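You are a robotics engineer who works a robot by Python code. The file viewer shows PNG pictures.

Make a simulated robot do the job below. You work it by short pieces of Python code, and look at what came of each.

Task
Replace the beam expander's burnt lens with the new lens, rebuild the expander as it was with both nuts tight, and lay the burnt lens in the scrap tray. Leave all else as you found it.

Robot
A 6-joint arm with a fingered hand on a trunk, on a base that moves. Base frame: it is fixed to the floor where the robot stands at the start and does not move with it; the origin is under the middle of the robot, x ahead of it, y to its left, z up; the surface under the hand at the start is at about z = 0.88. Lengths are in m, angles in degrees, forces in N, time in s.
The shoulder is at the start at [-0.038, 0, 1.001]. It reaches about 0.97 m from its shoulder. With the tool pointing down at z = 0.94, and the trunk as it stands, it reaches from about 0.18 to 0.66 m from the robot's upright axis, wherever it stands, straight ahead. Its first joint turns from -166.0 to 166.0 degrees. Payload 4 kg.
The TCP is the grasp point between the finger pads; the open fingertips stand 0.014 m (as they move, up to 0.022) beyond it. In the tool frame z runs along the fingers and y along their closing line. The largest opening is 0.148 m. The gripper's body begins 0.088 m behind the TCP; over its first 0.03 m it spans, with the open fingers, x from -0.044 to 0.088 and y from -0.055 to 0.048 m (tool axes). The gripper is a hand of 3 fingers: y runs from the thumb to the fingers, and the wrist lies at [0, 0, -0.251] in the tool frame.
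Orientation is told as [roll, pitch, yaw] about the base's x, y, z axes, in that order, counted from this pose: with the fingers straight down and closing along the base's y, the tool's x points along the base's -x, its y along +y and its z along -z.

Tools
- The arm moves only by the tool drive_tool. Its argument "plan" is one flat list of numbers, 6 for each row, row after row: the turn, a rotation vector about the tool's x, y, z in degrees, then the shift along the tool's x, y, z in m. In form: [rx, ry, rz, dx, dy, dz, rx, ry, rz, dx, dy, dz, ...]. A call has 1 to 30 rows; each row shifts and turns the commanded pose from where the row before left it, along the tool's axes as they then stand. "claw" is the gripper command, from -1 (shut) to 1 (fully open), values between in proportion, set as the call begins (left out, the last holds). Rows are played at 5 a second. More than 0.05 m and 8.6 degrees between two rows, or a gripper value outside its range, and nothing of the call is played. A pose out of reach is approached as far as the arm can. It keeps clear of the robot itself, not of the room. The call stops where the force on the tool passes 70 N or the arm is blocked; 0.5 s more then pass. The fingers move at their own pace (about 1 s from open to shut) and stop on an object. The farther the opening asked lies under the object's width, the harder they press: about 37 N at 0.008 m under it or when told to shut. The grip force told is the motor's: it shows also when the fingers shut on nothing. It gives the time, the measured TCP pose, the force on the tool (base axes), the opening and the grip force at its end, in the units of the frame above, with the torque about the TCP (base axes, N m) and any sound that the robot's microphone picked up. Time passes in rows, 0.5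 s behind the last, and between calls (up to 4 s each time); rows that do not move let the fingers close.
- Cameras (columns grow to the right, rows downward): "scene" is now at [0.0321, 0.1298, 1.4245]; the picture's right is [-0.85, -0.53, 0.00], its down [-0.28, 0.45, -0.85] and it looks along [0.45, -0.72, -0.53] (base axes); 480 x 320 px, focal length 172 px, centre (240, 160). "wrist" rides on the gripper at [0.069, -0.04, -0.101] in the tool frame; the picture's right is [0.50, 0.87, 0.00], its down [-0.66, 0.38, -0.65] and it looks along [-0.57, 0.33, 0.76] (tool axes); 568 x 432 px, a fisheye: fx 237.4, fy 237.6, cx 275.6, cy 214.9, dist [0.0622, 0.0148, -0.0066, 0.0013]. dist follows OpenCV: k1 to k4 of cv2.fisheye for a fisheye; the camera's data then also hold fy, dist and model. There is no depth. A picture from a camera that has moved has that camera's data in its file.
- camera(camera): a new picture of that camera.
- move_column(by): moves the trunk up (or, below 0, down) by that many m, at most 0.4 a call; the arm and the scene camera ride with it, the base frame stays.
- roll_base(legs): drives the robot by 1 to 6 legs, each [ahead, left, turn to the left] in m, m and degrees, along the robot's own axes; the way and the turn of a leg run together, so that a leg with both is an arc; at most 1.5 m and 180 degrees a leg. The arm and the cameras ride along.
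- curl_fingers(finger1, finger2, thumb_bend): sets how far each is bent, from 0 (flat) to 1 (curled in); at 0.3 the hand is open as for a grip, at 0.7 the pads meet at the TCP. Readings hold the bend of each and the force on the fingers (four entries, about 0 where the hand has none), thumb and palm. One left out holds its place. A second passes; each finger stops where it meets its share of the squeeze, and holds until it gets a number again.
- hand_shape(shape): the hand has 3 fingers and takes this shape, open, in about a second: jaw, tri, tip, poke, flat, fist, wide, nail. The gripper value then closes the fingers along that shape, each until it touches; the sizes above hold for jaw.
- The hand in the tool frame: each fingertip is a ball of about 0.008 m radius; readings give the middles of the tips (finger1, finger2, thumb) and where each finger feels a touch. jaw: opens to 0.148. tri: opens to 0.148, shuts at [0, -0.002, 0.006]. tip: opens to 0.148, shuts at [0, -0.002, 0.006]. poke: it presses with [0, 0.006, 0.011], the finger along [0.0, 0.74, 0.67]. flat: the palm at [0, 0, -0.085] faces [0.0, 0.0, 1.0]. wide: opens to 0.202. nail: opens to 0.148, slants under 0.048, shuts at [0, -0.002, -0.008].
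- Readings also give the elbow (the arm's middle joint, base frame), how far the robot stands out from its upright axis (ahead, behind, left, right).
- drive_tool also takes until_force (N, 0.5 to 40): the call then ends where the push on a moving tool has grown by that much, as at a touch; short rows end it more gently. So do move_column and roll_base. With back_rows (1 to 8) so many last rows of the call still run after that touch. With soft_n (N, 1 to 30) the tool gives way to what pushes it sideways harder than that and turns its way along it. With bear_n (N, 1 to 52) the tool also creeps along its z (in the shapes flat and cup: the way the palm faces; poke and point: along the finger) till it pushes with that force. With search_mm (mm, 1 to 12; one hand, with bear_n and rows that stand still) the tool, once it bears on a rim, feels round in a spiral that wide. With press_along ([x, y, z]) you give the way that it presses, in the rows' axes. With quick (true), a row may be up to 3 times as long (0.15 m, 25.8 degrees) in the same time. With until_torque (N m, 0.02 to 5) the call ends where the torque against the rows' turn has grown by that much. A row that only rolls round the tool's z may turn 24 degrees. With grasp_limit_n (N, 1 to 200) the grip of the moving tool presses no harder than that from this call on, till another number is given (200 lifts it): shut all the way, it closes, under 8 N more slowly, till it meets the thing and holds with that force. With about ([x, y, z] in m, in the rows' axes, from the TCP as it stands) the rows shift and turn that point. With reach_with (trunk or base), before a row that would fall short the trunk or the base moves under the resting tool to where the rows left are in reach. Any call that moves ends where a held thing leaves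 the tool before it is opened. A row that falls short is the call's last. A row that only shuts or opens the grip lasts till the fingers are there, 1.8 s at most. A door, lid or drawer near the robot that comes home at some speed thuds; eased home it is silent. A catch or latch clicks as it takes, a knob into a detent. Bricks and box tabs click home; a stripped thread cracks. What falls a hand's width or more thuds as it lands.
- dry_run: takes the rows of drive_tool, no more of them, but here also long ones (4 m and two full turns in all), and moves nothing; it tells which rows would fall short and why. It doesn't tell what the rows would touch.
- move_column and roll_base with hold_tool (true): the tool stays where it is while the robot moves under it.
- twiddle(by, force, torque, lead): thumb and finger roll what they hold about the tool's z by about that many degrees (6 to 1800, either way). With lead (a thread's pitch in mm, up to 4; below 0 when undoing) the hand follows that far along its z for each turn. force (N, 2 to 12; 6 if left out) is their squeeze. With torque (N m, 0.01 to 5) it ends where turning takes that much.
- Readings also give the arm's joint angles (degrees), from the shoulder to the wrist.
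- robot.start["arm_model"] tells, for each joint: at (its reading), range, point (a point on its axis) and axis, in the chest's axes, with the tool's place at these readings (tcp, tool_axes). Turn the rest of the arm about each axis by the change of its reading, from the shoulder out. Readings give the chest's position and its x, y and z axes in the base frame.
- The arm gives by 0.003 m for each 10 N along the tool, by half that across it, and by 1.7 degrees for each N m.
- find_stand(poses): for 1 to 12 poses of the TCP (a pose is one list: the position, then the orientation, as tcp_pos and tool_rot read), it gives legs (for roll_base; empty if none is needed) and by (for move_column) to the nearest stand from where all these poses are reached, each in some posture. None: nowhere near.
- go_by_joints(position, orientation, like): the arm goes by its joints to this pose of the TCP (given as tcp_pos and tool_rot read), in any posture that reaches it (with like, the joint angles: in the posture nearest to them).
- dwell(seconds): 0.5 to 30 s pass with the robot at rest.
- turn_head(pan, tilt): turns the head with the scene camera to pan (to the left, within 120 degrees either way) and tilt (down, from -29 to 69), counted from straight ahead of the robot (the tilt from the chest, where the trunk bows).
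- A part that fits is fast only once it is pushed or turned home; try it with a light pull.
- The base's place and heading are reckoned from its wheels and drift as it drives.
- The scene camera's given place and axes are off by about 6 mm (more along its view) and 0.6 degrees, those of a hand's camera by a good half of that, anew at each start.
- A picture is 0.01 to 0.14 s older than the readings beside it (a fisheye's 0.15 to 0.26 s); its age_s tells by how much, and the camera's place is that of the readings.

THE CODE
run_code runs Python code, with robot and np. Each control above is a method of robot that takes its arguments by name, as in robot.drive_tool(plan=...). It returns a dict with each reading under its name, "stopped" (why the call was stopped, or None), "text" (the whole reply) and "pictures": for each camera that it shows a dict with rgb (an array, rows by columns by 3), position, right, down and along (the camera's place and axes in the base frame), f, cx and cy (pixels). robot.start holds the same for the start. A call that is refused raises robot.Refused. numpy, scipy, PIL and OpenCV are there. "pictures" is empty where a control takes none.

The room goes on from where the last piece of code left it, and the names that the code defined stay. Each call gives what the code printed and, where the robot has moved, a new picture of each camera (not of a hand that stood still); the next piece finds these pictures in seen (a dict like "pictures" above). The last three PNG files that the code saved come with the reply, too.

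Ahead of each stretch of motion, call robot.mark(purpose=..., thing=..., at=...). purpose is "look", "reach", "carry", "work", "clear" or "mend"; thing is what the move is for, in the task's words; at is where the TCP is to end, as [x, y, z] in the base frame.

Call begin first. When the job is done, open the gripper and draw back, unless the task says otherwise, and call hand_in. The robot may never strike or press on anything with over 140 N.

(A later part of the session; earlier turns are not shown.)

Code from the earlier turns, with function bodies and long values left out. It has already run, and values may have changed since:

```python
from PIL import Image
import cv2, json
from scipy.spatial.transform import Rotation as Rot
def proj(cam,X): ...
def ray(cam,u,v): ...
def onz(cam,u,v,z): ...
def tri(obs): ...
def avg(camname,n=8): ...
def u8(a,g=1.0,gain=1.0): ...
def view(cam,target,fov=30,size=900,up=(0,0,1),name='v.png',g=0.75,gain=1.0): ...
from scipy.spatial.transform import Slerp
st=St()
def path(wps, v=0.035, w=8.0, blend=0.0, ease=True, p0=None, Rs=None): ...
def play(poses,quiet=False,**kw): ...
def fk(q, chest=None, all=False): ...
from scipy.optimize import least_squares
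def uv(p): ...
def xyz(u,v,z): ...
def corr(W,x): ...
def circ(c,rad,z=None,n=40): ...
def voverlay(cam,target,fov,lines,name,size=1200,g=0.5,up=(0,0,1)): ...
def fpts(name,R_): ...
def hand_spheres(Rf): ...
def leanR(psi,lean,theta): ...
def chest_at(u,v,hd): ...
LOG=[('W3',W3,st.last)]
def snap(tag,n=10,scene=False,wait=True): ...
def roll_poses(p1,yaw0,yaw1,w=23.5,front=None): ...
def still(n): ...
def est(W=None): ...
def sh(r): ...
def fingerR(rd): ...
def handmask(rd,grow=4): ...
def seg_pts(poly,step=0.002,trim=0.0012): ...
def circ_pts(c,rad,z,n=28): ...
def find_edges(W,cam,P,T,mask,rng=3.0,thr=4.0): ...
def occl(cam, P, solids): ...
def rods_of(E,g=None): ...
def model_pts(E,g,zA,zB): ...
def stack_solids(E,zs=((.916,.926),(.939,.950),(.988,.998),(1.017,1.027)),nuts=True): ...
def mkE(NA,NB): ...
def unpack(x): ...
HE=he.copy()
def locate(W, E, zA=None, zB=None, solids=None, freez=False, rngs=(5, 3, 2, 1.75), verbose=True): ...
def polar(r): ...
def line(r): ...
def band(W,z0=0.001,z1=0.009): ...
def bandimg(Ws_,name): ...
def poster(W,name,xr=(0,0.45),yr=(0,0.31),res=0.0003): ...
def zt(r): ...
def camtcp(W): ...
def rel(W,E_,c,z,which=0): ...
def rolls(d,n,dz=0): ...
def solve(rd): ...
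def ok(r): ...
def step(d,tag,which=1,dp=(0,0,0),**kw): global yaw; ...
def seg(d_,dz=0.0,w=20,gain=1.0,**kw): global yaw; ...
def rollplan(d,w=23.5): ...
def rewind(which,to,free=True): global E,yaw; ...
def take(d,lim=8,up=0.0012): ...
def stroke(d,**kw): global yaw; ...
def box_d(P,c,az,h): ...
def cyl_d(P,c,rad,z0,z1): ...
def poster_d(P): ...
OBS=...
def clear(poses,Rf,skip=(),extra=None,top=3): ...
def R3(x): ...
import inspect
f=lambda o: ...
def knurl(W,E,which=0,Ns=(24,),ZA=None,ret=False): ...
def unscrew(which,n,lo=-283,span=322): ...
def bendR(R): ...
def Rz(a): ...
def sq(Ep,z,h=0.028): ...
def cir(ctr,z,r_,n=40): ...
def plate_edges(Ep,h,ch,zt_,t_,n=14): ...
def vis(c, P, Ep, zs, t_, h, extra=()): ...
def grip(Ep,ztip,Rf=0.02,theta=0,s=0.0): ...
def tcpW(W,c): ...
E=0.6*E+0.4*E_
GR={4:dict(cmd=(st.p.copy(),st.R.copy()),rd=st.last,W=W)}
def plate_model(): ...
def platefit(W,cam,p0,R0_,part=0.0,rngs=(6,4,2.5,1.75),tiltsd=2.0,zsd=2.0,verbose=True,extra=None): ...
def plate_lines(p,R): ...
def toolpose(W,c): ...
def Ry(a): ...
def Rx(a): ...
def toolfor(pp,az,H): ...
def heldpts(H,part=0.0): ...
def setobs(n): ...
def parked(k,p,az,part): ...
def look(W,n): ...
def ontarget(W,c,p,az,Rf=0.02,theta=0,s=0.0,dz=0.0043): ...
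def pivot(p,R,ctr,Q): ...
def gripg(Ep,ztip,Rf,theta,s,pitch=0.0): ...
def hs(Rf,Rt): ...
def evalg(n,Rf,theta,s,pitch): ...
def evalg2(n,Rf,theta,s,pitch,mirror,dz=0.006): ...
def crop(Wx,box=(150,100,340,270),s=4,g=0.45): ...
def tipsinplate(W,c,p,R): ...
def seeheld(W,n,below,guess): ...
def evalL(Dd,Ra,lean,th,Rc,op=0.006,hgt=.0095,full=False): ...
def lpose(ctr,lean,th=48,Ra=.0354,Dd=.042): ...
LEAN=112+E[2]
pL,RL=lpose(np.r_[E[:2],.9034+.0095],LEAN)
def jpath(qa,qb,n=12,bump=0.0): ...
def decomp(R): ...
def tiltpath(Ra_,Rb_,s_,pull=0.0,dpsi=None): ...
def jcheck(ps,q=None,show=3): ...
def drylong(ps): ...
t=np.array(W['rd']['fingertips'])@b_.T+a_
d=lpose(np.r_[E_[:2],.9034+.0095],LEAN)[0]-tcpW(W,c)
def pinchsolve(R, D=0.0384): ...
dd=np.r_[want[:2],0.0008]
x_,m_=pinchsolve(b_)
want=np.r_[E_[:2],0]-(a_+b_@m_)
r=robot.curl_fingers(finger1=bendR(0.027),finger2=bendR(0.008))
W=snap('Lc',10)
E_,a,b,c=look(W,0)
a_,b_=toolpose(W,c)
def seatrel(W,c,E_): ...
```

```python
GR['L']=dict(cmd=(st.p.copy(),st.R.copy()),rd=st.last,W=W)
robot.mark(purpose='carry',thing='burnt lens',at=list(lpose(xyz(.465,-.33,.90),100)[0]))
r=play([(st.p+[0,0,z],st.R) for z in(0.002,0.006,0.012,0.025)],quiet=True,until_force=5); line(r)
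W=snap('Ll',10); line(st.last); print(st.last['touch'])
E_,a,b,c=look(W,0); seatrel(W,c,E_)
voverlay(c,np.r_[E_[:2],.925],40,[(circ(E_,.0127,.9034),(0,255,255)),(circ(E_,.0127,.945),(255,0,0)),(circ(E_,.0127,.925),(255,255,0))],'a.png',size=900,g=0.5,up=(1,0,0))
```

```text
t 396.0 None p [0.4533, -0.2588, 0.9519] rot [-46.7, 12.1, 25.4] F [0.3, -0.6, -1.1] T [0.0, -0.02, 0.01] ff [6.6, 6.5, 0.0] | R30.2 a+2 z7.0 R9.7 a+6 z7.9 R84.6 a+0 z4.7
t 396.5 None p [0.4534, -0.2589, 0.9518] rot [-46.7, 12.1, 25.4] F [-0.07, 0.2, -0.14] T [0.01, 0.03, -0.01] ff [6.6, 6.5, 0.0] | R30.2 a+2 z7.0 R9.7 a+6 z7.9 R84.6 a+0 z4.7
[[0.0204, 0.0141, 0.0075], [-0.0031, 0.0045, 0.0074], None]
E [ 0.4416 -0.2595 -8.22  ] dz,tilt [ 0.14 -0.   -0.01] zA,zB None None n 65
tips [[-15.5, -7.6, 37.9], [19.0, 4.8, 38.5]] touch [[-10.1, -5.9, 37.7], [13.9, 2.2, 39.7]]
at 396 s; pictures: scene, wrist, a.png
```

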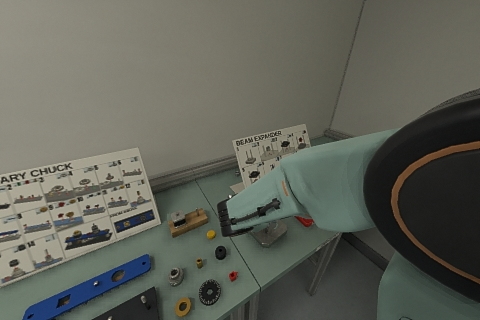

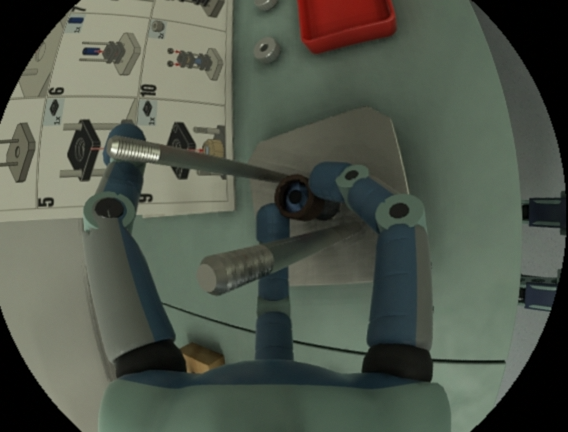

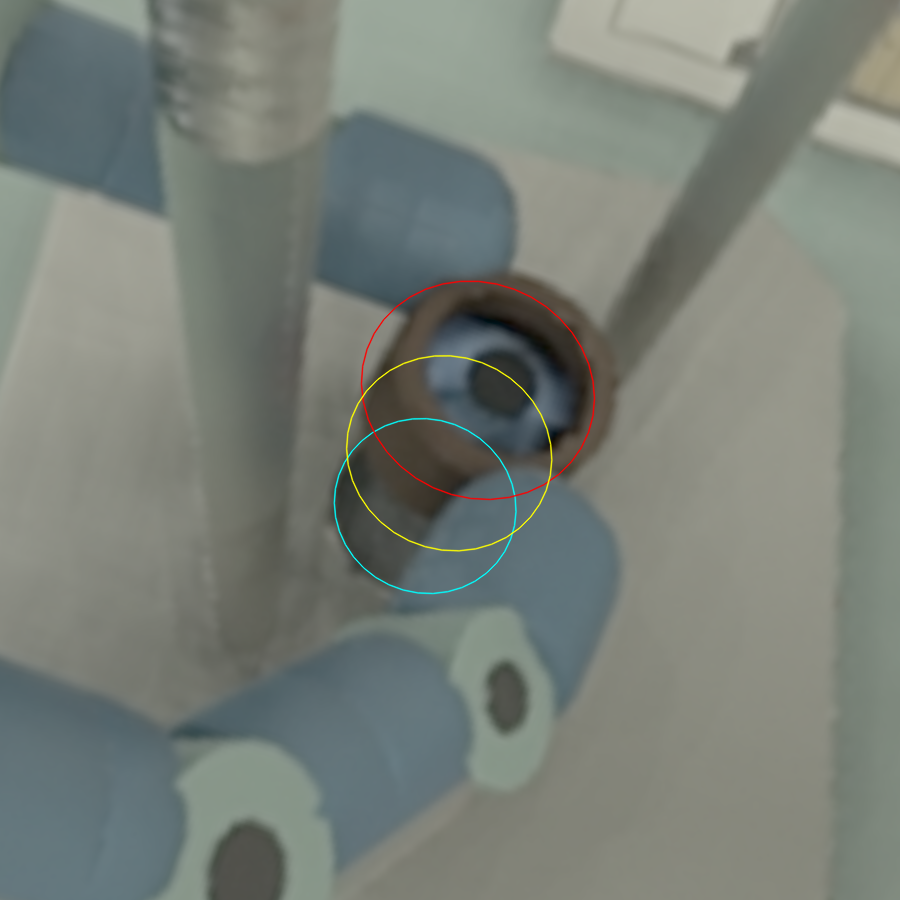

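```python
TC=xyz(.46,-.3245,0)
def trayd(P):
    d=box_d(P,np.r_[TC[:2],.882],-14.6,[.04,.0575,.002])
    for du,dv,hu,hv in((.039,0,.0015,.0575),(-.039,0,.0015,.0575),(0,.0565,.04,.0015),(0,-.0565,.04,.0015)):
        d=np.minimum(d,box_d(P,xyz(.46+du,-.3245+dv,.892),-14.6,[hu,hv,.011]))
    return d
OBS['tray']=trayd
mL=np.array([0.0092,0.0095,0.0073])
def lenspts(R): 
    up=R.T@np.array([0,0,1.]); return np.array([mL+up*z for z in(-.005,)]),np.array([.0145])
RT=Rz(100-LEAN)@st.R; pT=xyz(.462,-.340,0.884+0.017)-RT@mL
top=st.p+[0,0,0.120]
wps=[(st.p+[0,0,.06],st.R),(top,st.R),(top+[-0.035,-0.06,0.004],Slerp([0,1],Rot.from_matrix([st.R,RT]))(.4).as_matrix()),(pT+[0.005,0.01,0.10],RT),(pT+[0,0,0.014],RT)]
ps=path(wps,v=0.026,w=6,blend=0.6); print(len(ps))
clear(ps,dict(f1=.030,f2=.0097,th=.082),extra=lenspts(st.R),top=6); jcheck(ps); drylong(ps)
clear([(pT,RT)],dict(f1=.042,f2=.017,th=.082),top=5)
cw=corr(W,HE); Wq=[l for l in LOG if l[0]=='Lh'][-1][1]
o=lambda z: np.array([xyz(u,v,z) for u,v in((.42,-.267),(.5,-.267),(.5,-.382),(.42,-.382),(.42,-.267))])
voverlay(corr(Wq,HE),np.r_[TC[:2],.89],36,[o(.903),(circ(xyz(.462,-.340,.884),.0127),(0,255,255))],'a.png',size=700,g=0.6,up=(1,0,0))
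```

```text
17
clearance: [('rodA', 5.4, 0, 'f1'), ('rodB', 7.4, 0, 'th'), ('tray', 11.5, 16, 'held'), ('table', 12.5, 16, 'held'), ('base', 31.0, 0, 'held'), ('nuts', 48.5, 16, 'f2')]
max joint step [ 5.  3.  0.  2. 10.  4. 11.] min|j5| 25 max err 0.0 end [ 26.   4.   0. 131. -99.  25. -64.] max j3 131
every row is in reach
clearance: [('tray', -3.8, 0, 'f1'), ('table', 6.5, 0, 'f2'), ('nuts', 40.3, 0, 'f2'), ('base', 46.7, 0, 'body'), ('rodA', 51.4, 0, 'wrist')]
at 396 s; pictures: scene, wrist, a.png
```

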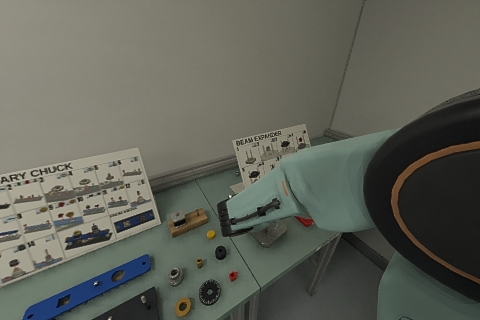

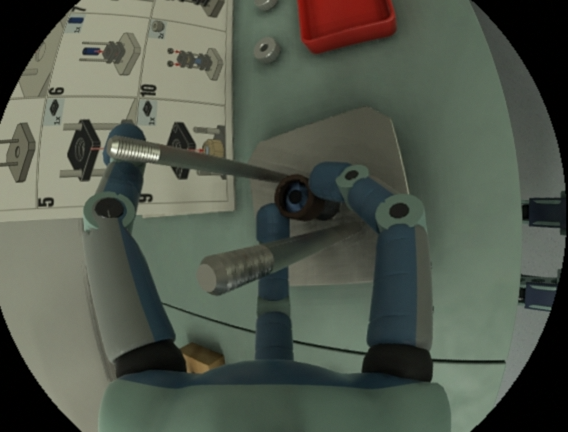

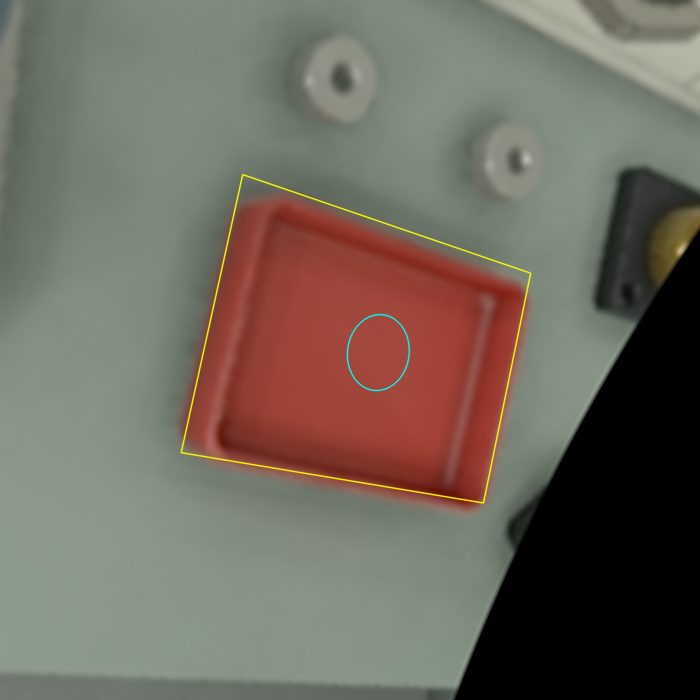

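```python
ims=[]; cams=[]
for tag in('A0','Lh','pA'):
    Wq=[l for l in LOG if l[0]==tag][-1][1]
    cq=corr(Wq,HE) if tag=='pA' else locate(Wq,E,None,None,verbose=False)[3]
    V=view(cq,np.r_[TC[:2],.895],fov={'A0':30,'Lh':32,'pA':80}[tag],size=600,up=(1,0,0),name=None,g=0.7); cams.append(V); im=V['rgb'].copy()
    for k in range(0,600,50):
        cv2.putText(im,str(k),(k,10),0,.35,(255,255,0),1); cv2.putText(im,str(k),(0,k),0,.35,(255,255,0),1)
    ims.append(im)
Image.fromarray(np.hstack(ims)).save('a.png')
from scipy.spatial import ConvexHull
def redhull(V):
    im=V['rgb'].astype(int); m=((im[...,0]-im[...,1])>35).astype(np.uint8); n,lab,stt,_=cv2.connectedComponentsWithStats(m); m=(lab==1+stt[1:,4].argmax()).astype(np.uint8)
    return cv2.convexHull(cv2.findContours(m,0,1)[0][0])[:,0].astype(float)
Hs=[redhull(V) for V in cams]; ang=np.radians(np.arange(0,360,10)); Dn=np.c_[np.cos(ang),np.sin(ang)]
def traypts(x):
    t=np.radians(np.arange(0,360,15)); P=[]
    for z in(.881,x[5]):
        for a in t: P.append([np.sign(np.cos(a)+1e-9)*(x[3]-.006)+.006*np.cos(a),np.sign(np.sin(a)+1e-9)*(x[4]-.006)+.006*np.sin(a),z])
    return np.array(P)@Rz(x[2]).T+np.r_[x[:2],0]
s=least_squares(lambda x:np.concatenate([((proj(V,traypts(x))@Dn.T).max(0)-(H@Dn.T).max(0))*np.linalg.norm(V['position']-np.r_[TC[:2],.895])/V['f']*1e3 for V,H in zip(cams[:2],Hs[:2])]),[TC[0],TC[1],-14.6,.04,.057,.903],x_scale=[.001,.001,1,.001,.001,.001])
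print(np.round(s.x,4),np.round(uv(np.r_[s.x[:2],0]),4),np.abs(s.fun).mean()); TRX=s.x
```

```text
[  0.3585  -0.4371 -15.9808   0.0395   0.0537   0.9007] [ 0.457 -0.333  0.   ] 0.6497151595125533
at 396 s; pictures: a.png
```

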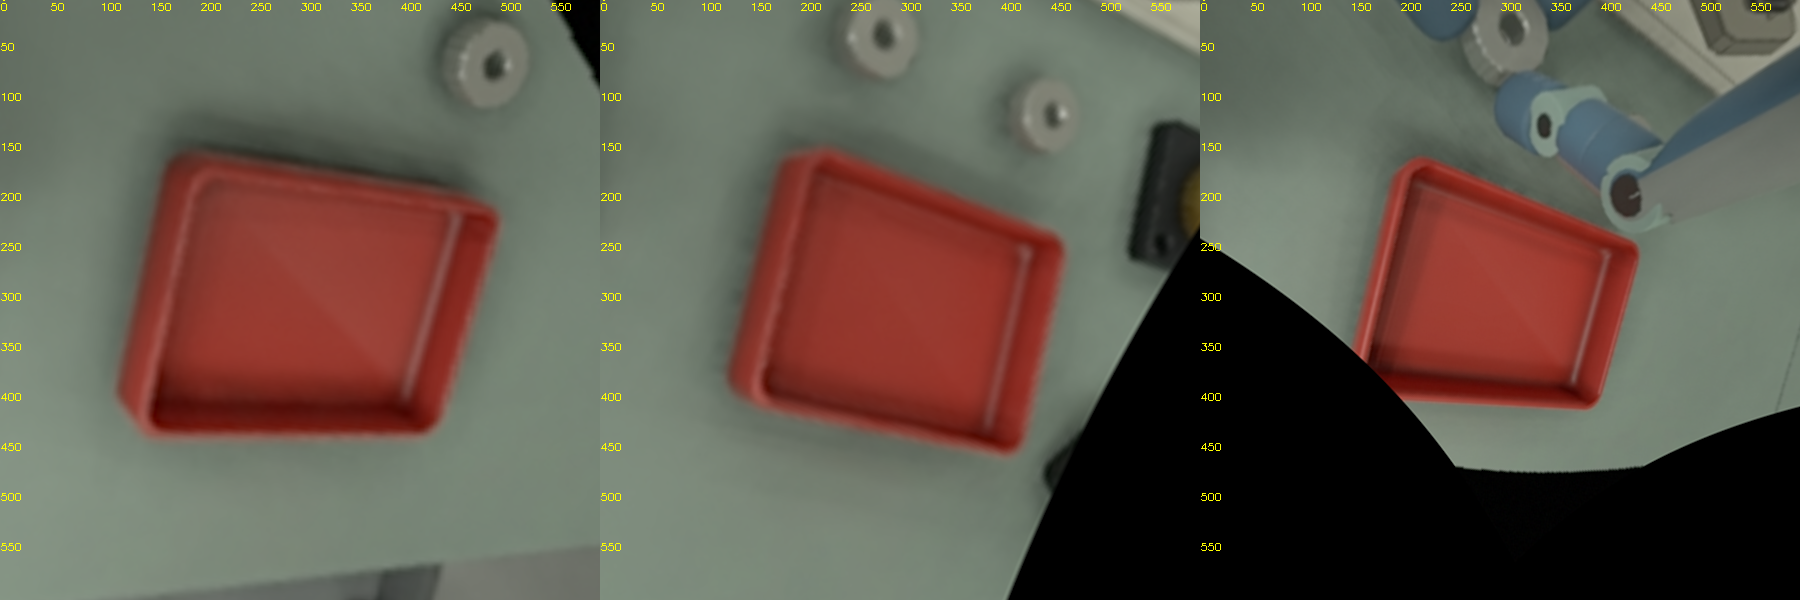

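```python
def trayd(P):
    c0=np.r_[TRX[:2],0]; M=Rz(TRX[2]); d=box_d(P,c0+[0,0,.882],TRX[2],[TRX[3],TRX[4],.0015])
    for du,dv,hu,hv in((TRX[3]-.0015,0,.0015,TRX[4]),(-TRX[3]+.0015,0,.0015,TRX[4]),(0,TRX[4]-.0015,TRX[3],.0015),(0,-TRX[4]+.0015,TRX[3],.0015)):
        d=np.minimum(d,box_d(P,c0+M@[du,dv,.891],TRX[2],[hu,hv,.010]))
    return d
OBS['tray']=trayd
def wallclear(P,r):
    c0=np.r_[TRX[:2],0]; M=Rz(TRX[2]); d=np.full(len(P),1.)
    for du,dv,hu,hv in((TRX[3]-.0015,0,.0015,TRX[4]),(-TRX[3]+.0015,0,.0015,TRX[4]),(0,TRX[4]-.0015,TRX[3],.0015),(0,-TRX[4]+.0015,TRX[3],.0015)):
        d=np.minimum(d,box_d(P,c0+M@[du,dv,.891],TRX[2],[hu,hv,.010]))
    return (d-r).min()
P0,r0,tg=hand_spheres(dict(f1=.040,f2=.016,th=.082)); out=[]
for l in(90,95,100):
    R_=Rz(l-LEAN)@st.R
    for du in np.arange(-.004,.013,.002):
        for dv in(-.005,-.015,-.025):
            ctr=np.r_[TRX[:2],.901]+Rz(TRX[2])@[du,dv,0]; P=P0@R_.T+ctr-R_@mL
            out.append((round(min(wallclear(P,r0),(OBS['rodA'](P)-r0).min()-.015)*1e3,1),l,round(du,3),dv))
out.sort(reverse=True); print(out[:6])
_,l,du,dv=[o for o in out if o[3]>=-.015][0]
RT=Rz(l-LEAN)@st.R; pT=np.r_[TRX[:2],.901]+Rz(TRX[2])@[du,dv,0]-RT@mL
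top=st.p+[0,0,0.120]
wps=[(st.p+[0,0,.06],st.R),(top,st.R),(top+[-0.035,-0.06,0.004],Slerp([0,1],Rot.from_matrix([st.R,RT]))(.4).as_matrix()),(pT+[0.0,0.005,0.10],RT),(pT+[0,0,0.022],RT)]
ps=path(wps,v=0.022,w=6,blend=0.6); print(len(ps))
clear(ps[4:],dict(f1=.030,f2=.0097,th=.082),extra=lenspts(st.R),top=6); jcheck(ps); drylong(ps)
robot.mark(purpose='carry',thing='burnt lens',at=list(pT))
r=play(ps)
W=snap('Lt',10); line(st.last)
```

```text
[(np.float64(0.8), 95, np.float64(0.006), -0.025), (np.float64(0.6), 100, np.float64(0.008), -0.025), (np.float64(0.6), 100, np.float64(0.006), -0.025), (np.float64(0.5), 95, np.float64(0.008), -0.025), (np.float64(0.1), 100, np.float64(0.01), -0.025), (np.float64(-0.0), 100, np.float64(0.01), -0.015)]
20
clearance: [('rodB', 8.4, 0, 'held'), ('rodA', 10.9, 0, 'f1'), ('tray', 16.9, 15, 'f2'), ('table', 20.5, 15, 'held'), ('nuts', 48.8, 15, 'f2'), ('P1', 66.5, 15, 'f1')]
max joint step [4. 3. 0. 2. 9. 4. 9.] min|j5| 24 max err 0.0 end [ 27.   4.   0. 129. -96.  24. -68.] max j3 131
every row is in reach
time=400.8 | stopped=None | tcp_pos=[0.3747, -0.4539, 0.9329] | tool_rot=[-46.7, 12.4, 21.4] | force=[0.1, -0.3, 0.2] | torque=[-0.01, 0.02, -0.01] | width=0.0899 | gripper_force=6.4 | bend=[0.58, 0.68, 0.32] | finger forces=[6.4, 6.3, 0.1, 0.0, 0.0, 0.0] | fingertips=[[0.0257, 0.0159, 0.007], [-0.0089, 0.0039, 0.0079], [0.0002, -0.0846, 0.0047]] | joint angles=[27.7, 4.0, 0.0, 128.8, -95.5, 23.2, -69.5]
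   >> ['touch: [[0.0207, 0.0143, 0.0067], [-0.0031, 0.005, 0.0078], -]', "joints allow a turn about the tool's z of: [240.0, -100.0]"]
   cmd-meas mm [ 0.4  2.6 -0.2] deg [-0.02 -0.22 -0.39]
t 401.3 None p [0.3747, -0.4539, 0.9334] rot [-46.7, 12.3, 21.4] F [-0.03, -0.1, -0.19] T [-0.03, 0.02, -0.02] ff [6.4, 6.3, 0.0] | R30.2 a+2 z7.0 R9.7 a+6 z7.9 R84.6 a+0 z4.7
at 401 s; pictures: scene, wrist
```

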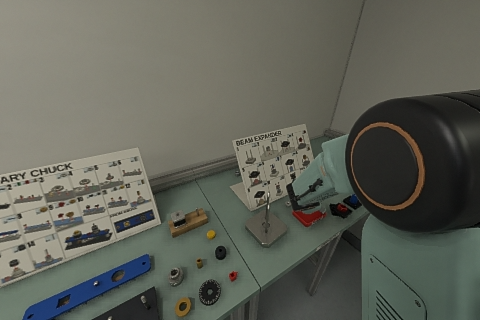

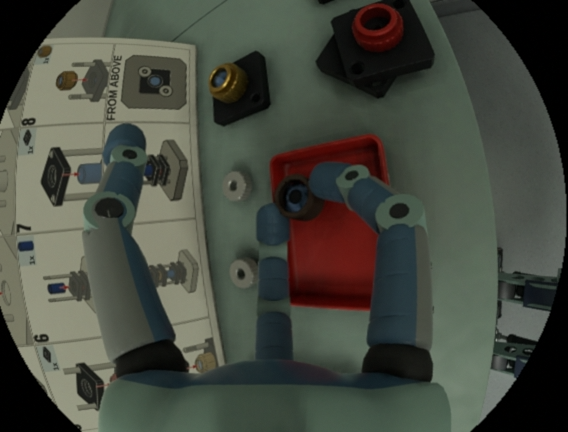

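```python
cw=corr(W,HE); a_,b_=toolpose(W,cw)
rim=np.array([[1,1],[-1,1],[-1,-1],[1,-1],[1,1]])*TRX[3:5]; rim=np.c_[rim,np.zeros(5)]@Rz(TRX[2]).T+np.r_[TRX[:2],TRX[5]]
lc=a_+b_@mL
voverlay(cw,np.r_[TRX[:2],.9],70,[rim,(rim-[0,0,.018],(0,255,255)),(circ(lc,.0127,.884),(0,255,0))],'a.png',size=900,g=0.6,up=(1,0,0))
for f1,f2 in((.030,.0097),(.037,.0097),(.038,.013)):
    P0,r0,tg=hand_spheres(dict(f1=f1,f2=f2,th=.082)); P=P0@b_.T+a_+[0,0,.901-lc[2]]
    print(f1,f2,[(k,round(wallclear(P[tg==k],r0[tg==k])*1e3,1)) for k in('f1','f2')])
print(lc,Rz(TRX[2]).T@(lc-np.r_[TRX[:2],0]))
```

```text
0.03 0.0097 [('f1', np.float64(9.3)), ('f2', np.float64(0.6))]
0.037 0.0097 [('f1', np.float64(5.0)), ('f2', np.float64(0.6))]
0.038 0.013 [('f1', np.float64(4.4)), ('f2', np.float64(0.2))]
[ 0.36416303 -0.45587051  0.92502438] [ 0.01061494 -0.01646095  0.92502438]
at 401 s; pictures: a.png
```

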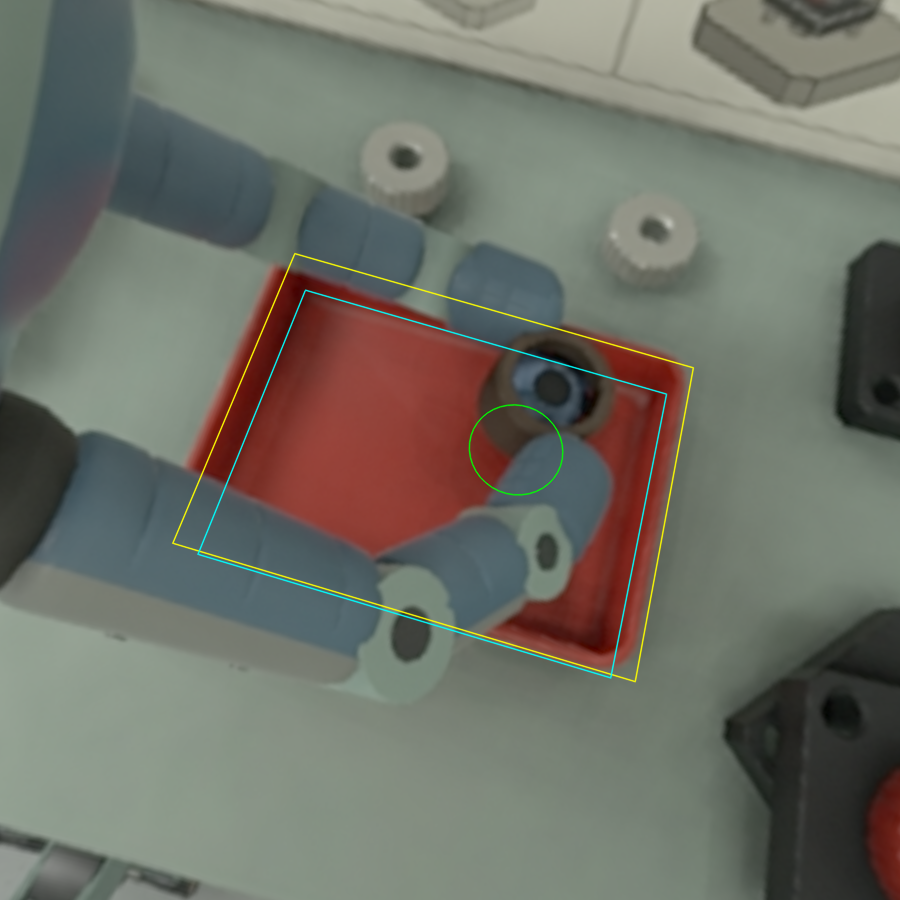

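```python
sh_=-Rz(TRX[2])@np.array([0.003,0,0])
r=play([(st.p+sh_*a+[0,0,-z],st.R) for a,z in((.7,0.007),(1,0.015),(1,0.02),(1,0.0225),(1,0.025),(1,0.0275),(1,0.03))],until_force=2.0,quiet=True); line(r)
W=snap('Ld',8); line(st.last); print(st.last['touch']); a_,b_=toolpose(W,corr(W,HE)); print('pinch at',a_+b_@mL)
```

```text
t 403.4 stopped in row 7: the force on the tool changed by as much as was asked; the commanded pose now lies on the row's line, as far along as the tool got p [0.373, -0.4503, 0.9089] rot [-46.7, 12.4, 21.4] F [-0.1, 0.5, 0.4] T [-0.03, 0.01, 0.0] ff [3.9, 3.7, 0.0] | R28.7 a+1 z5.9 R12.1 a+3 z6.4 R84.6 a+0 z4.7
t 404.0 None p [0.3742, -0.4529, 0.9101] rot [-46.7, 12.3, 21.4] F [0.39, -0.19, 0.29] T [-0.01, 0.01, -0.03] ff [5.8, 5.9, 0.1] | R32.1 a+1 z6.7 R10.9 a-0 z6.7 R84.6 a+0 z4.7
[[0.0207, 0.0143, 0.0071], [-0.0031, 0.0077, 0.007], None]
pinch at [ 0.36381518 -0.45421007  0.89929042]
at 404 s; pictures: scene, wrist
```

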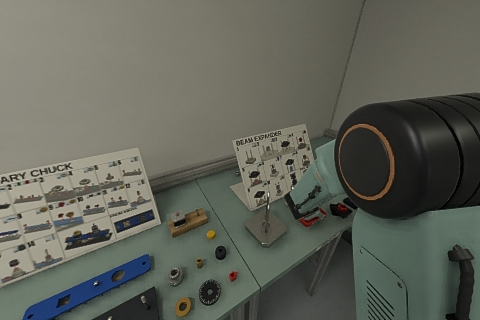

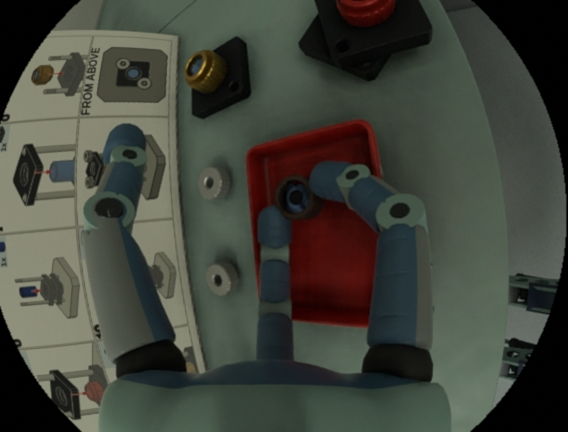

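```python
robot.mark(purpose='clear',thing='burnt lens',at=list(st.p+[0,0,0.06]))
r=robot.curl_fingers(finger1=bendR(0.038),finger2=bendR(0.0145)); st.last=r; line(r); print([l for l in r['text'].split('\n') if 'sound' in l or 'thud' in l])
W=snap('Lr',10); line(st.last)
cw=corr(W,HE); a_,b_=toolpose(W,cw); lc=a_+b_@mL
voverlay(cw,lc,40,[],'a.png',size=700,g=0.5,up=(1,0,0))
# new lens, from the early pictures
ims=[]
for tag in('Wc2','Wd','We','Wf'):
    Wq=[l for l in LOG if l[0]==tag][-1][1]; V=view(corr(Wq,HE),[.77,-.435,.89],fov=14,size=400,name=None,g=.7); ims.append(V['rgb']); print(tag,np.round(Wq['position'],3),np.round(proj(corr(Wq,HE),np.array([.77,-.435,.89]))))
Image.fromarray(np.hstack(ims)).save('b.png')
```

```text
t 405.2 None p [0.3725, -0.4519, 0.9098] rot [-46.7, 12.7, 21.6] F [0.09, -0.35, 2.44] T [0.01, 0.21, 0.09] ff [3.9, 1.9, 0.0] | R36.2 a+1 z7.3 R15.5 a+12 z6.7 R84.6 a+0 z4.7
[]
t 405.7 None p [0.3738, -0.4516, 0.909] rot [-46.5, 12.2, 21.4] F [0.77, -0.65, 3.59] T [0.21, -0.09, -0.03] ff [0.8, 3.8, 0.0] | R37.3 a+0 z6.7 R12.5 a-13 z5.1 R84.6 a+0 z4.7
Wc2 [ 0.452 -0.163  1.143] [507. 184.]
Wd [ 0.45  -0.163  1.142] [508. 185.]
We [ 0.422 -0.159  1.142] [459. 238.]
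Wf [ 0.417 -0.158  1.149] [440. 247.]
at 406 s; pictures: scene, wrist, a.png, b.png
```

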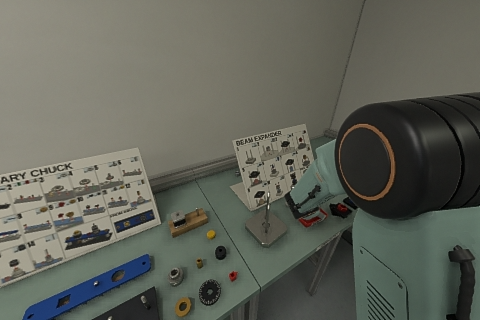

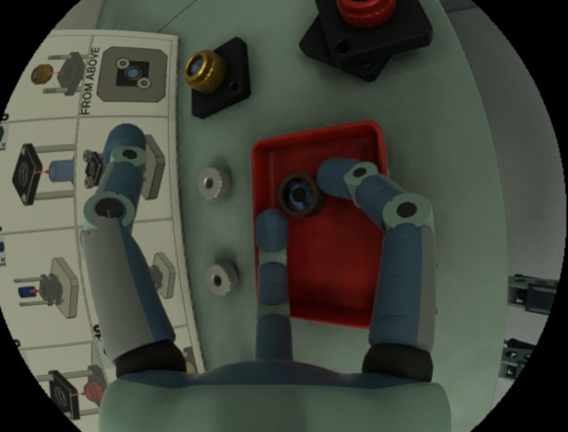

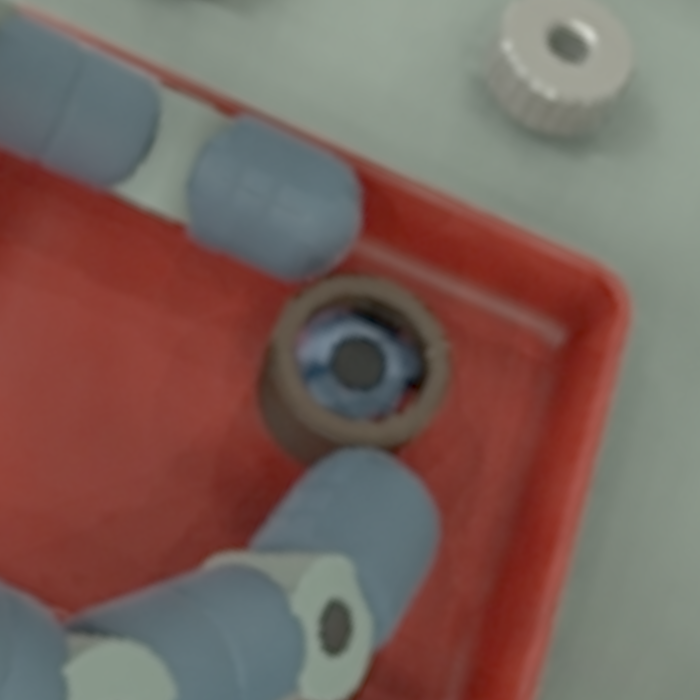

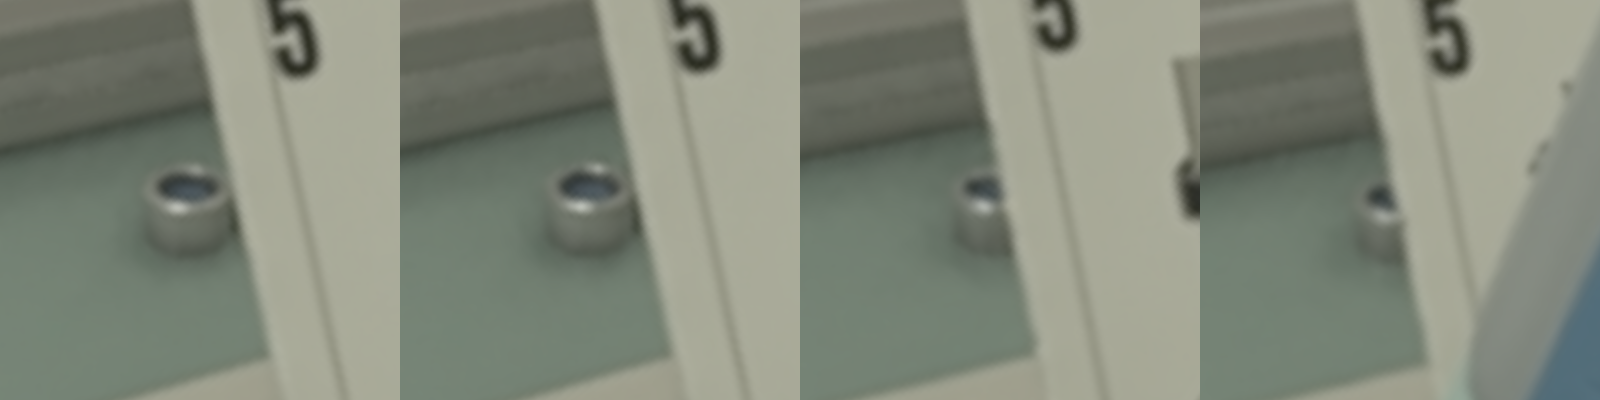

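```python
for tag,(u_,v_) in(('Wc2',(187,185)),('Wd',(189,183))):
    Wq=[l for l in LOG if l[0]==tag][-1][1]; V=view(corr(Wq,HE),[.77,-.435,.89],fov=14,size=400,name=None,g=.7)
    for z in(.899,.901): X=onz(V,u_,v_,z); print(tag,z,np.round(X,4),np.round(uv(X),4))
    X=onz(V,u_,254,.881); print('  front foot',np.round(X,4))
S=[l for l in LOG if False]
S=avg('scene',12); Image.fromarray(cv2.resize(u8(S['rgb'],.7)[110:290,90:330],None,fx=5,fy=5,interpolation=cv2.INTER_CUBIC)).save('a.png')
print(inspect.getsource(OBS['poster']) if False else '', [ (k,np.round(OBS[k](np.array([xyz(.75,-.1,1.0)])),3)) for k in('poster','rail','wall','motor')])
Wq=[l for l in LOG if l[0]=='P1o'][-1][1]; Image.fromarray(cv2.resize(u8(Wq['rgb'],.7),None,fx=2,fy=2,interpolation=cv2.INTER_CUBIC)).save('b.png')
P,R_,pts=fk(st.last['joint angles'],None,True); print(np.round(pts,3),st.last['elbow'])
```

```text
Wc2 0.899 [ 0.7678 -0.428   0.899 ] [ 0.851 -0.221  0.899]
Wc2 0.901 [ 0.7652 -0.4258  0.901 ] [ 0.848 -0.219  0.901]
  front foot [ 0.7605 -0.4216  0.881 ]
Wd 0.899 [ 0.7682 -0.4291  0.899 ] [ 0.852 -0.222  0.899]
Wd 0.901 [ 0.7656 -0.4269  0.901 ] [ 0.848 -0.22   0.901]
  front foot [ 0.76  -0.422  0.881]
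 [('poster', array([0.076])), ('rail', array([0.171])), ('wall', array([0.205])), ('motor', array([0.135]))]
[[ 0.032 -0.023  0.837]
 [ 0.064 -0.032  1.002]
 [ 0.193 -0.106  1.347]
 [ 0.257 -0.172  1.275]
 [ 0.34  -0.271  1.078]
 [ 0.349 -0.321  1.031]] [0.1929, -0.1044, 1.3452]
at 406 s; pictures: a.png, b.png
```

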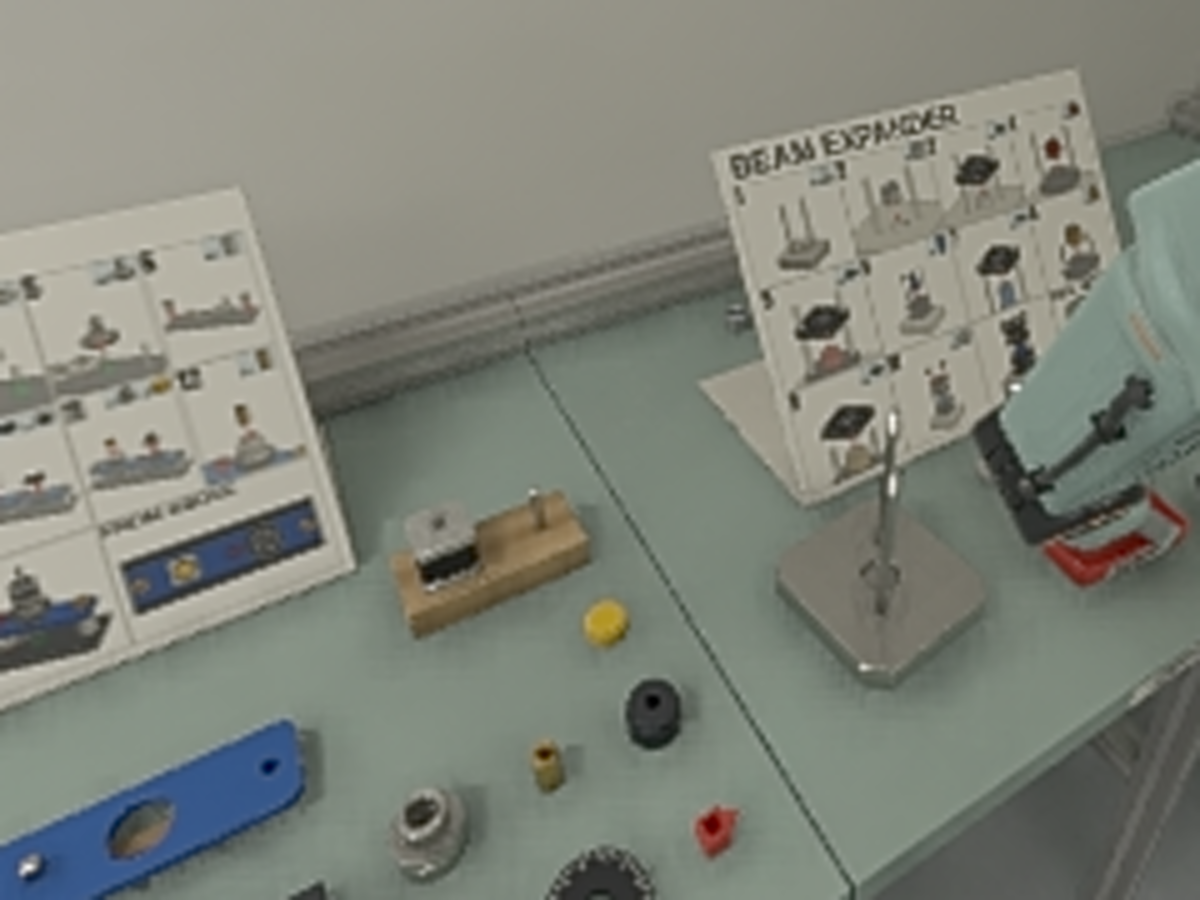

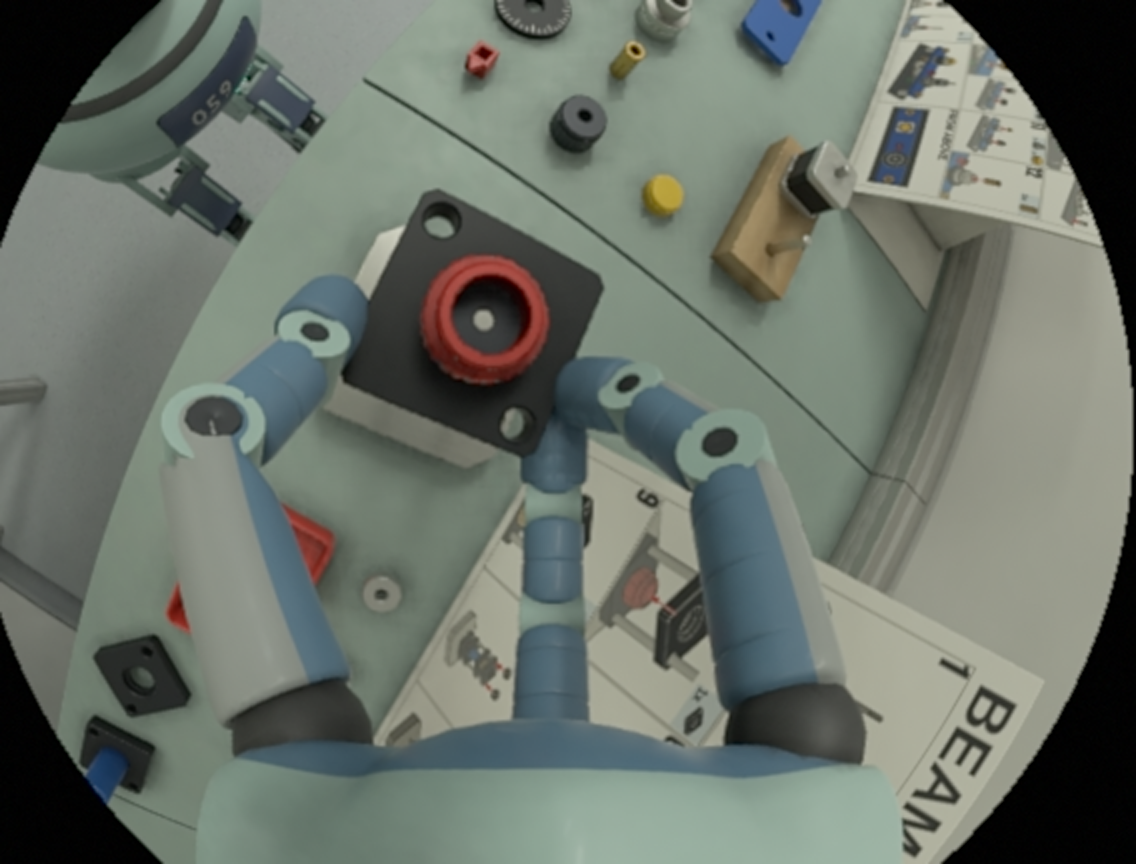

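```python
b0=onz(S,161,224,.881); cwq=corr(Wq,HE); b1=onz(cwq,853/2,192/2,.881); print(uv(b0),uv(b1))
rr_=ray(S,137.6,147.4); t_=(uv(b1)[1]-uv(S['position'])[1])/(uv(S['position']+rr_)[1]-uv(S['position'])[1]); print('top',uv(S['position']+rr_*t_))
# back rail foot and our poster's edge, as the wrist picture sees them
print('rail foot',uv(onz(cwq,872/2,472/2,.881)),uv(onz(cwq,925/2,310/2,.881)),'poster top-left',tri([(S,90+710/5,110+152/5),(cwq,1043/2,682/2)])[0], uv(tri([(S,90+710/5,110+152/5),(cwq,1043/2,682/2)])[0]))
print('foot back-left',uv(onz(S,90+700/5,110+383/5,.883)),'front-left',uv(onz(S,90+808/5,110+505/5,.881)))
vN=uv(b1)[1]; uN=uv(b1)[0]
OBS['poster2']=lambda P: box_d(P,xyz(uN+.11,vN+.25,1.02),-14.6,[.11,.25,.14])
def armclear(Q,top=4,skip=('table',)):
    best={}
    for i,q in enumerate(Q):
        P,R_,pts=fk(q[:7],None,True); C=[];r_=[]
        for a,b,ra,rb in((pts[1],pts[2],.075,.07),(pts[2],pts[3],.07,.06),(pts[3],pts[4],.06,.05),(pts[4],pts[5],.05,.042)):
            for s_ in np.linspace(0,1,9): C.append(a+(b-a)*s_); r_.append(ra+(rb-ra)*s_)
        C=np.array(C); r_=np.array(r_)
        for k,fn in OBS.items():
            if k in skip: continue
            d=fn(C)-r_; j=d.argmin()
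            if k not in best or d[j]<best[k][0]: best[k]=(d[j],i,j//9)
    print('arm clearance:',[(k,round(float(v[0])*1e3),v[1],int(v[2])) for k,v in sorted(best.items(),key=lambda x:x[1][0])[:top]])
NL=np.array([.768,-.4285,.881])
for l in(100,105,110,115):
    R_=Rz(l-LEAN)@RL; p_=NL+[0,0,.0155]-R_@mL; Q=jcheck([(p_,R_),(p_,R_)],q=np.array([3,50,0,40,-47,57,-121.])); print(l,end=' ')
    for th in(.082,.06): clear([(p_,R_)],dict(f1=.042,f2=.017,th=th),top=4,skip=('table',))
    armclear(Q)
```

```text
[0.717 0.184 0.881] [0.737 0.211 0.881]
top [1.317 0.211 0.964]
rail foot [ 0.923 -0.008  0.881] [0.906 0.193 0.881] poster top-left [ 0.67884553 -0.32569299  1.1471368 ] [ 0.739 -0.144  1.147]
foot back-left [ 0.782 -0.15   0.883] front-left [ 0.595 -0.155  0.881]
max joint step [0. 0. 0. 0. 0. 0. 0.] min|j5| 65 max err 0.0 end [   2.   60.    0.   26.  -47.   65. -120.] max j3 26
100 clearance: [('rail', 2.0, 0, 'th'), ('wall', 40.4, 0, 'th'), ('poster', 60.1, 0, 'cam'), ('motor', 122.2, 0, 'wrist')]
clearance: [('rail', 12.1, 0, 'th'), ('wall', 52.1, 0, 'th'), ('poster', 60.1, 0, 'cam'), ('motor', 122.2, 0, 'wrist')]
arm clearance: [('rodA', 33, 0, 1), ('poster', 46, 0, 2), ('rodB', 71, 0, 1), ('rail', 89, 0, 3)]
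max joint step [0. 0. 0. 0. 0. 0. 0.] min|j5| 56 max err 0.0 end [   3.   54.    0.   39.  -48.   56. -118.] max j3 39
105 clearance: [('rail', -0.3, 0, 'th'), ('wall', 37.5, 0, 'th'), ('poster', 53.5, 0, 'wrist'), ('motor', 118.7, 0, 'wrist')]
clearance: [('rail', 10.0, 0, 'th'), ('wall', 50.0, 0, 'th'), ('poster', 53.5, 0, 'wrist'), ('motor', 118.7, 0, 'wrist')]
arm clearance: [('poster', 40, 0, 2), ('rodA', 55, 0, 1), ('rodB', 86, 0, 1), ('rail', 99, 0, 3)]
max joint step [0. 0. 0. 0. 0. 0. 0.] min|j5| 49 max err 0.0 end [   4.   50.    0.   47.  -49.   49. -119.] max j3 47
110 clearance: [('rail', -1.8, 0, 'th'), ('wall', 35.0, 0, 'th'), ('poster', 41.4, 0, 'wrist'), ('motor', 117.6, 0, 'wrist')]
clearance: [('rail', 8.2, 0, 'th'), ('poster', 41.4, 0, 'wrist'), ('wall', 48.2, 0, 'th'), ('motor', 117.6, 0, 'wrist')]
arm clearance: [('poster', 32, 0, 2), ('rodA', 70, 0, 1), ('rodB', 96, 0, 2), ('motor', 107, 0, 2)]
max joint step [0. 0. 0. 0. 0. 0. 0.] min|j5| 43 max err 0.0 end [   5.   47.    0.   54.  -50.   43. -121.] max j3 54
115 clearance: [('rail', -2.5, 0, 'th'), ('poster', 29.1, 0, 'wrist'), ('wall', 32.9, 0, 'th'), ('motor', 118.8, 0, 'wrist')]
clearance: [('rail', 6.8, 0, 'th'), ('poster', 29.1, 0, 'wrist'), ('wall', 46.8, 0, 'th'), ('motor', 118.8, 0, 'wrist')]
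arm clearance: [('poster', 20, 0, 3), ('rodA', 81, 0, 1), ('rodB', 96, 0, 2), ('motor', 108, 0, 3)]
at 406 s; pictures: none, as the robot has not moved
```

```python
OBS['poster_top']=lambda P: np.linalg.norm(P-xyz(.745,-.146,1.147),axis=1)
RN=Rz(107-LEAN)@RL; pN=NL+[0,0,.0155]-RN@mL; print(uv(pN))
sl=Slerp([0,1],Rot.from_matrix([st.R,RN]))
wps=[(st.p+[0,0,.035],st.R),(st.p+[0.01,0.03,.15],st.R),(xyz(.50,-.19,1.10),sl(.4).as_matrix()),(xyz(.62,-.05,1.06),sl(.8).as_matrix()),(xyz(.77,-.055,0.985),RN),(xyz(.825,-.125,0.965),RN)]
ps=path(wps,v=0.036,w=6,blend=0.9); print(len(ps))
clear(ps[2:],dict(f1=.038,f2=.0145,th=.085),top=7); Q=jcheck(ps); armclear(Q,top=5); drylong(ps)
ps2=path([(pN+[0,0,.04],RN),(pN,RN)],p0=ps[-1][0],Rs=RN,v=.02); clear(ps2,dict(f1=.042,f2=.017,th=.06),top=4); Q=jcheck(ps2,Q[-1,:7]); armclear(Q)
```

```text
[ 0.86  -0.214  0.906]
22
clearance: [('poster', 6.6, 19, 'cam'), ('rodB', 27.3, 8, 'f1'), ('poster_top', 43.4, 19, 'cam'), ('rodA', 46.7, 8, 'f1'), ('motor', 53.2, 15, 'f2'), ('table', 62.1, 19, 'f2'), ('rail', 68.6, 19, 'th')]
max joint step [ 6.  5.  0.  7. 14.  5. 15.] min|j5| 24 max err 0.0 end [  -5.   41.    0.   56.  -52.   58. -111.] max j3 130
arm clearance: [('rodA', 51, 0, 3), ('rodB', 69, 0, 3), ('poster2', 82, 18, 2), ('poster', 91, 21, 3), ('base', 104, 0, 3)]
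every row is in reach
clearance: [('table', 1.9, 7, 'f2'), ('poster', 3.7, 0, 'cam'), ('rail', 9.2, 6, 'th'), ('poster_top', 42.8, 0, 'cam')]
max joint step [2. 2. 0. 4. 1. 2. 3.] min|j5| 53 max err 0.0 end [   3.   52.    0.   43.  -49.   53. -119.] max j3 55
arm clearance: [('poster', 31, 5, 3), ('poster_top', 49, 5, 2), ('rodA', 61, 7, 1), ('rodB', 90, 7, 1)]
at 406 s; pictures: scene, wrist
```

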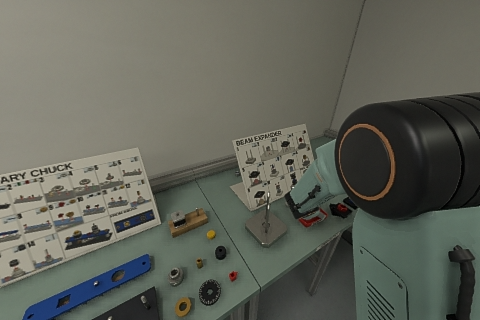

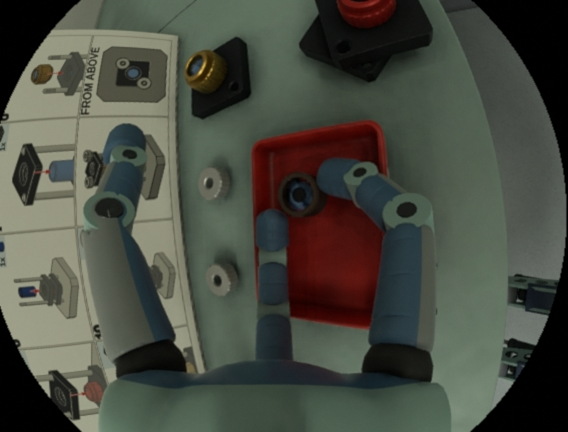

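```python
wps=[(st.p+[0,0,.035],st.R),(st.p+[0.01,0.03,.15],st.R),(xyz(.50,-.19,1.10),sl(.4).as_matrix()),(xyz(.62,-.05,1.05),sl(.8).as_matrix()),(xyz(.78,-.055,0.965),RN),(xyz(.845,-.115,0.94),RN)]
ps=path(wps,v=0.036,w=6,blend=0.9); print(len(ps))
clear(ps[2:],dict(f1=.038,f2=.0145,th=.085),top=7); Q=jcheck(ps); armclear(Q,top=5); rr=drylong(ps)
ps2=path([(pN+[0,0,.03],RN),(pN,RN)],p0=ps[-1][0],Rs=RN,v=.02); clear(ps2,dict(f1=.042,f2=.017,th=.06),top=4); Q=jcheck(ps2,Q[-1,:7]); armclear(Q)
if rr['text'].startswith('every row'):
    r=play([(st.p+[0,0,z],st.R) for z in(.004,.014,.028)],quiet=True); line(r)
    robot.mark(purpose='reach',thing='new lens',at=list(pN))
    ps=path(wps[1:],v=0.036,w=6,blend=0.9); r=play(ps)
    r=robot.curl_fingers(finger1=bendR(0.0415),finger2=bendR(0.0165),thumb_bend=bendR(0.058)); st.last=r
    W=snap('Nv',12); line(st.last)
    cw=corr(W,HE)
    voverlay(cw,NL+[0,0,.01],60,[(circ(NL,.0127,.881),(0,255,255)),(circ(NL,.0127,.901),(255,255,0)),(np.array([xyz(.915,v,.881) for v in np.linspace(-.4,0,9)]),(255,0,0))],'a.png',size=1000,g=0.6)
```

```text
22
clearance: [('rodB', 23.8, 8, 'f1'), ('poster', 34.2, 18, 'cam'), ('table', 37.1, 19, 'f2'), ('rail', 37.2, 19, 'th'), ('rodA', 43.3, 8, 'f1'), ('motor', 43.4, 14, 'f2'), ('wall', 50.1, 19, 'th')]
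max joint step [ 6.  6.  0.  8. 14.  6. 15.] min|j5| 24 max err 0.0 end [  -5.   47.    0.   48.  -52.   60. -112.] max j3 130
arm clearance: [('rodA', 51, 0, 3), ('rodB', 69, 0, 3), ('poster2', 76, 18, 2), ('motor', 90, 20, 3), ('base', 105, 0, 3)]
every row is in reach
clearance: [('table', 1.9, 7, 'f2'), ('rail', 9.2, 6, 'th'), ('poster', 31.5, 1, 'cam'), ('wall', 49.2, 5, 'th')]
max joint step [2. 1. 0. 2. 1. 2. 2.] min|j5| 53 max err 0.0 end [   3.   52.    0.   43.  -49.   53. -119.] max j3 48
arm clearance: [('poster', 31, 5, 3), ('poster_top', 49, 5, 2), ('rodA', 61, 7, 1), ('rodB', 90, 7, 1)]
t 406.6 stopped in row 3: the held thing left the tool; the commanded pose is now the measured one p [0.3727, -0.4527, 0.9138] rot [-46.6, 12.3, 21.4] F [-0.6, -0.9, 0.1] T [0.0, 0.02, 0.0] ff [0.0, 0.0, 0.0] | R35.8 a+2 z7.3 R15.0 a+2 z6.5 R84.6 a+0 z4.7
time=411.5 | stopped=None | tcp_pos=[0.7864, -0.3229, 0.941] | tool_rot=[-46.7, 12.8, 28.7] | force=[0.9, -0.4, 0.0] | torque=[0.01, -0.03, 0.04] | width=0.0936 | gripper_force=0.0 | bend=[0.54, 0.66, 0.32] | finger forces=[0.0, 0.1, 0.1, 0.0, 0.0, 0.2] | fingertips=[[0.0318, 0.0181, 0.0058], [-0.0127, 0.0073, 0.0059], [0.0002, -0.0846, 0.0047]] | joint angles=[-5.4, 46.3, 0.0, 48.9, -51.6, 59.8, -112.1]
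   >> ["joints allow a turn about the tool's z of: [280.0, -60.0]"]
   cmd-meas mm [ 2.3 -1.4 -1. ] deg [ 0.13 -0.32 -0.21]
t 413.2 None p [0.7865, -0.3225, 0.9411] rot [-46.9, 12.7, 28.7] F [-0.09, -0.18, 0.29] T [0.0, -0.01, -0.01] ff [0.0, 0.0, 0.0] | R40.7 a+1 z6.5 R16.8 a+2 z5.9 R57.8 a-0 z5.9
at 413 s; pictures: scene, wrist, a.png
```

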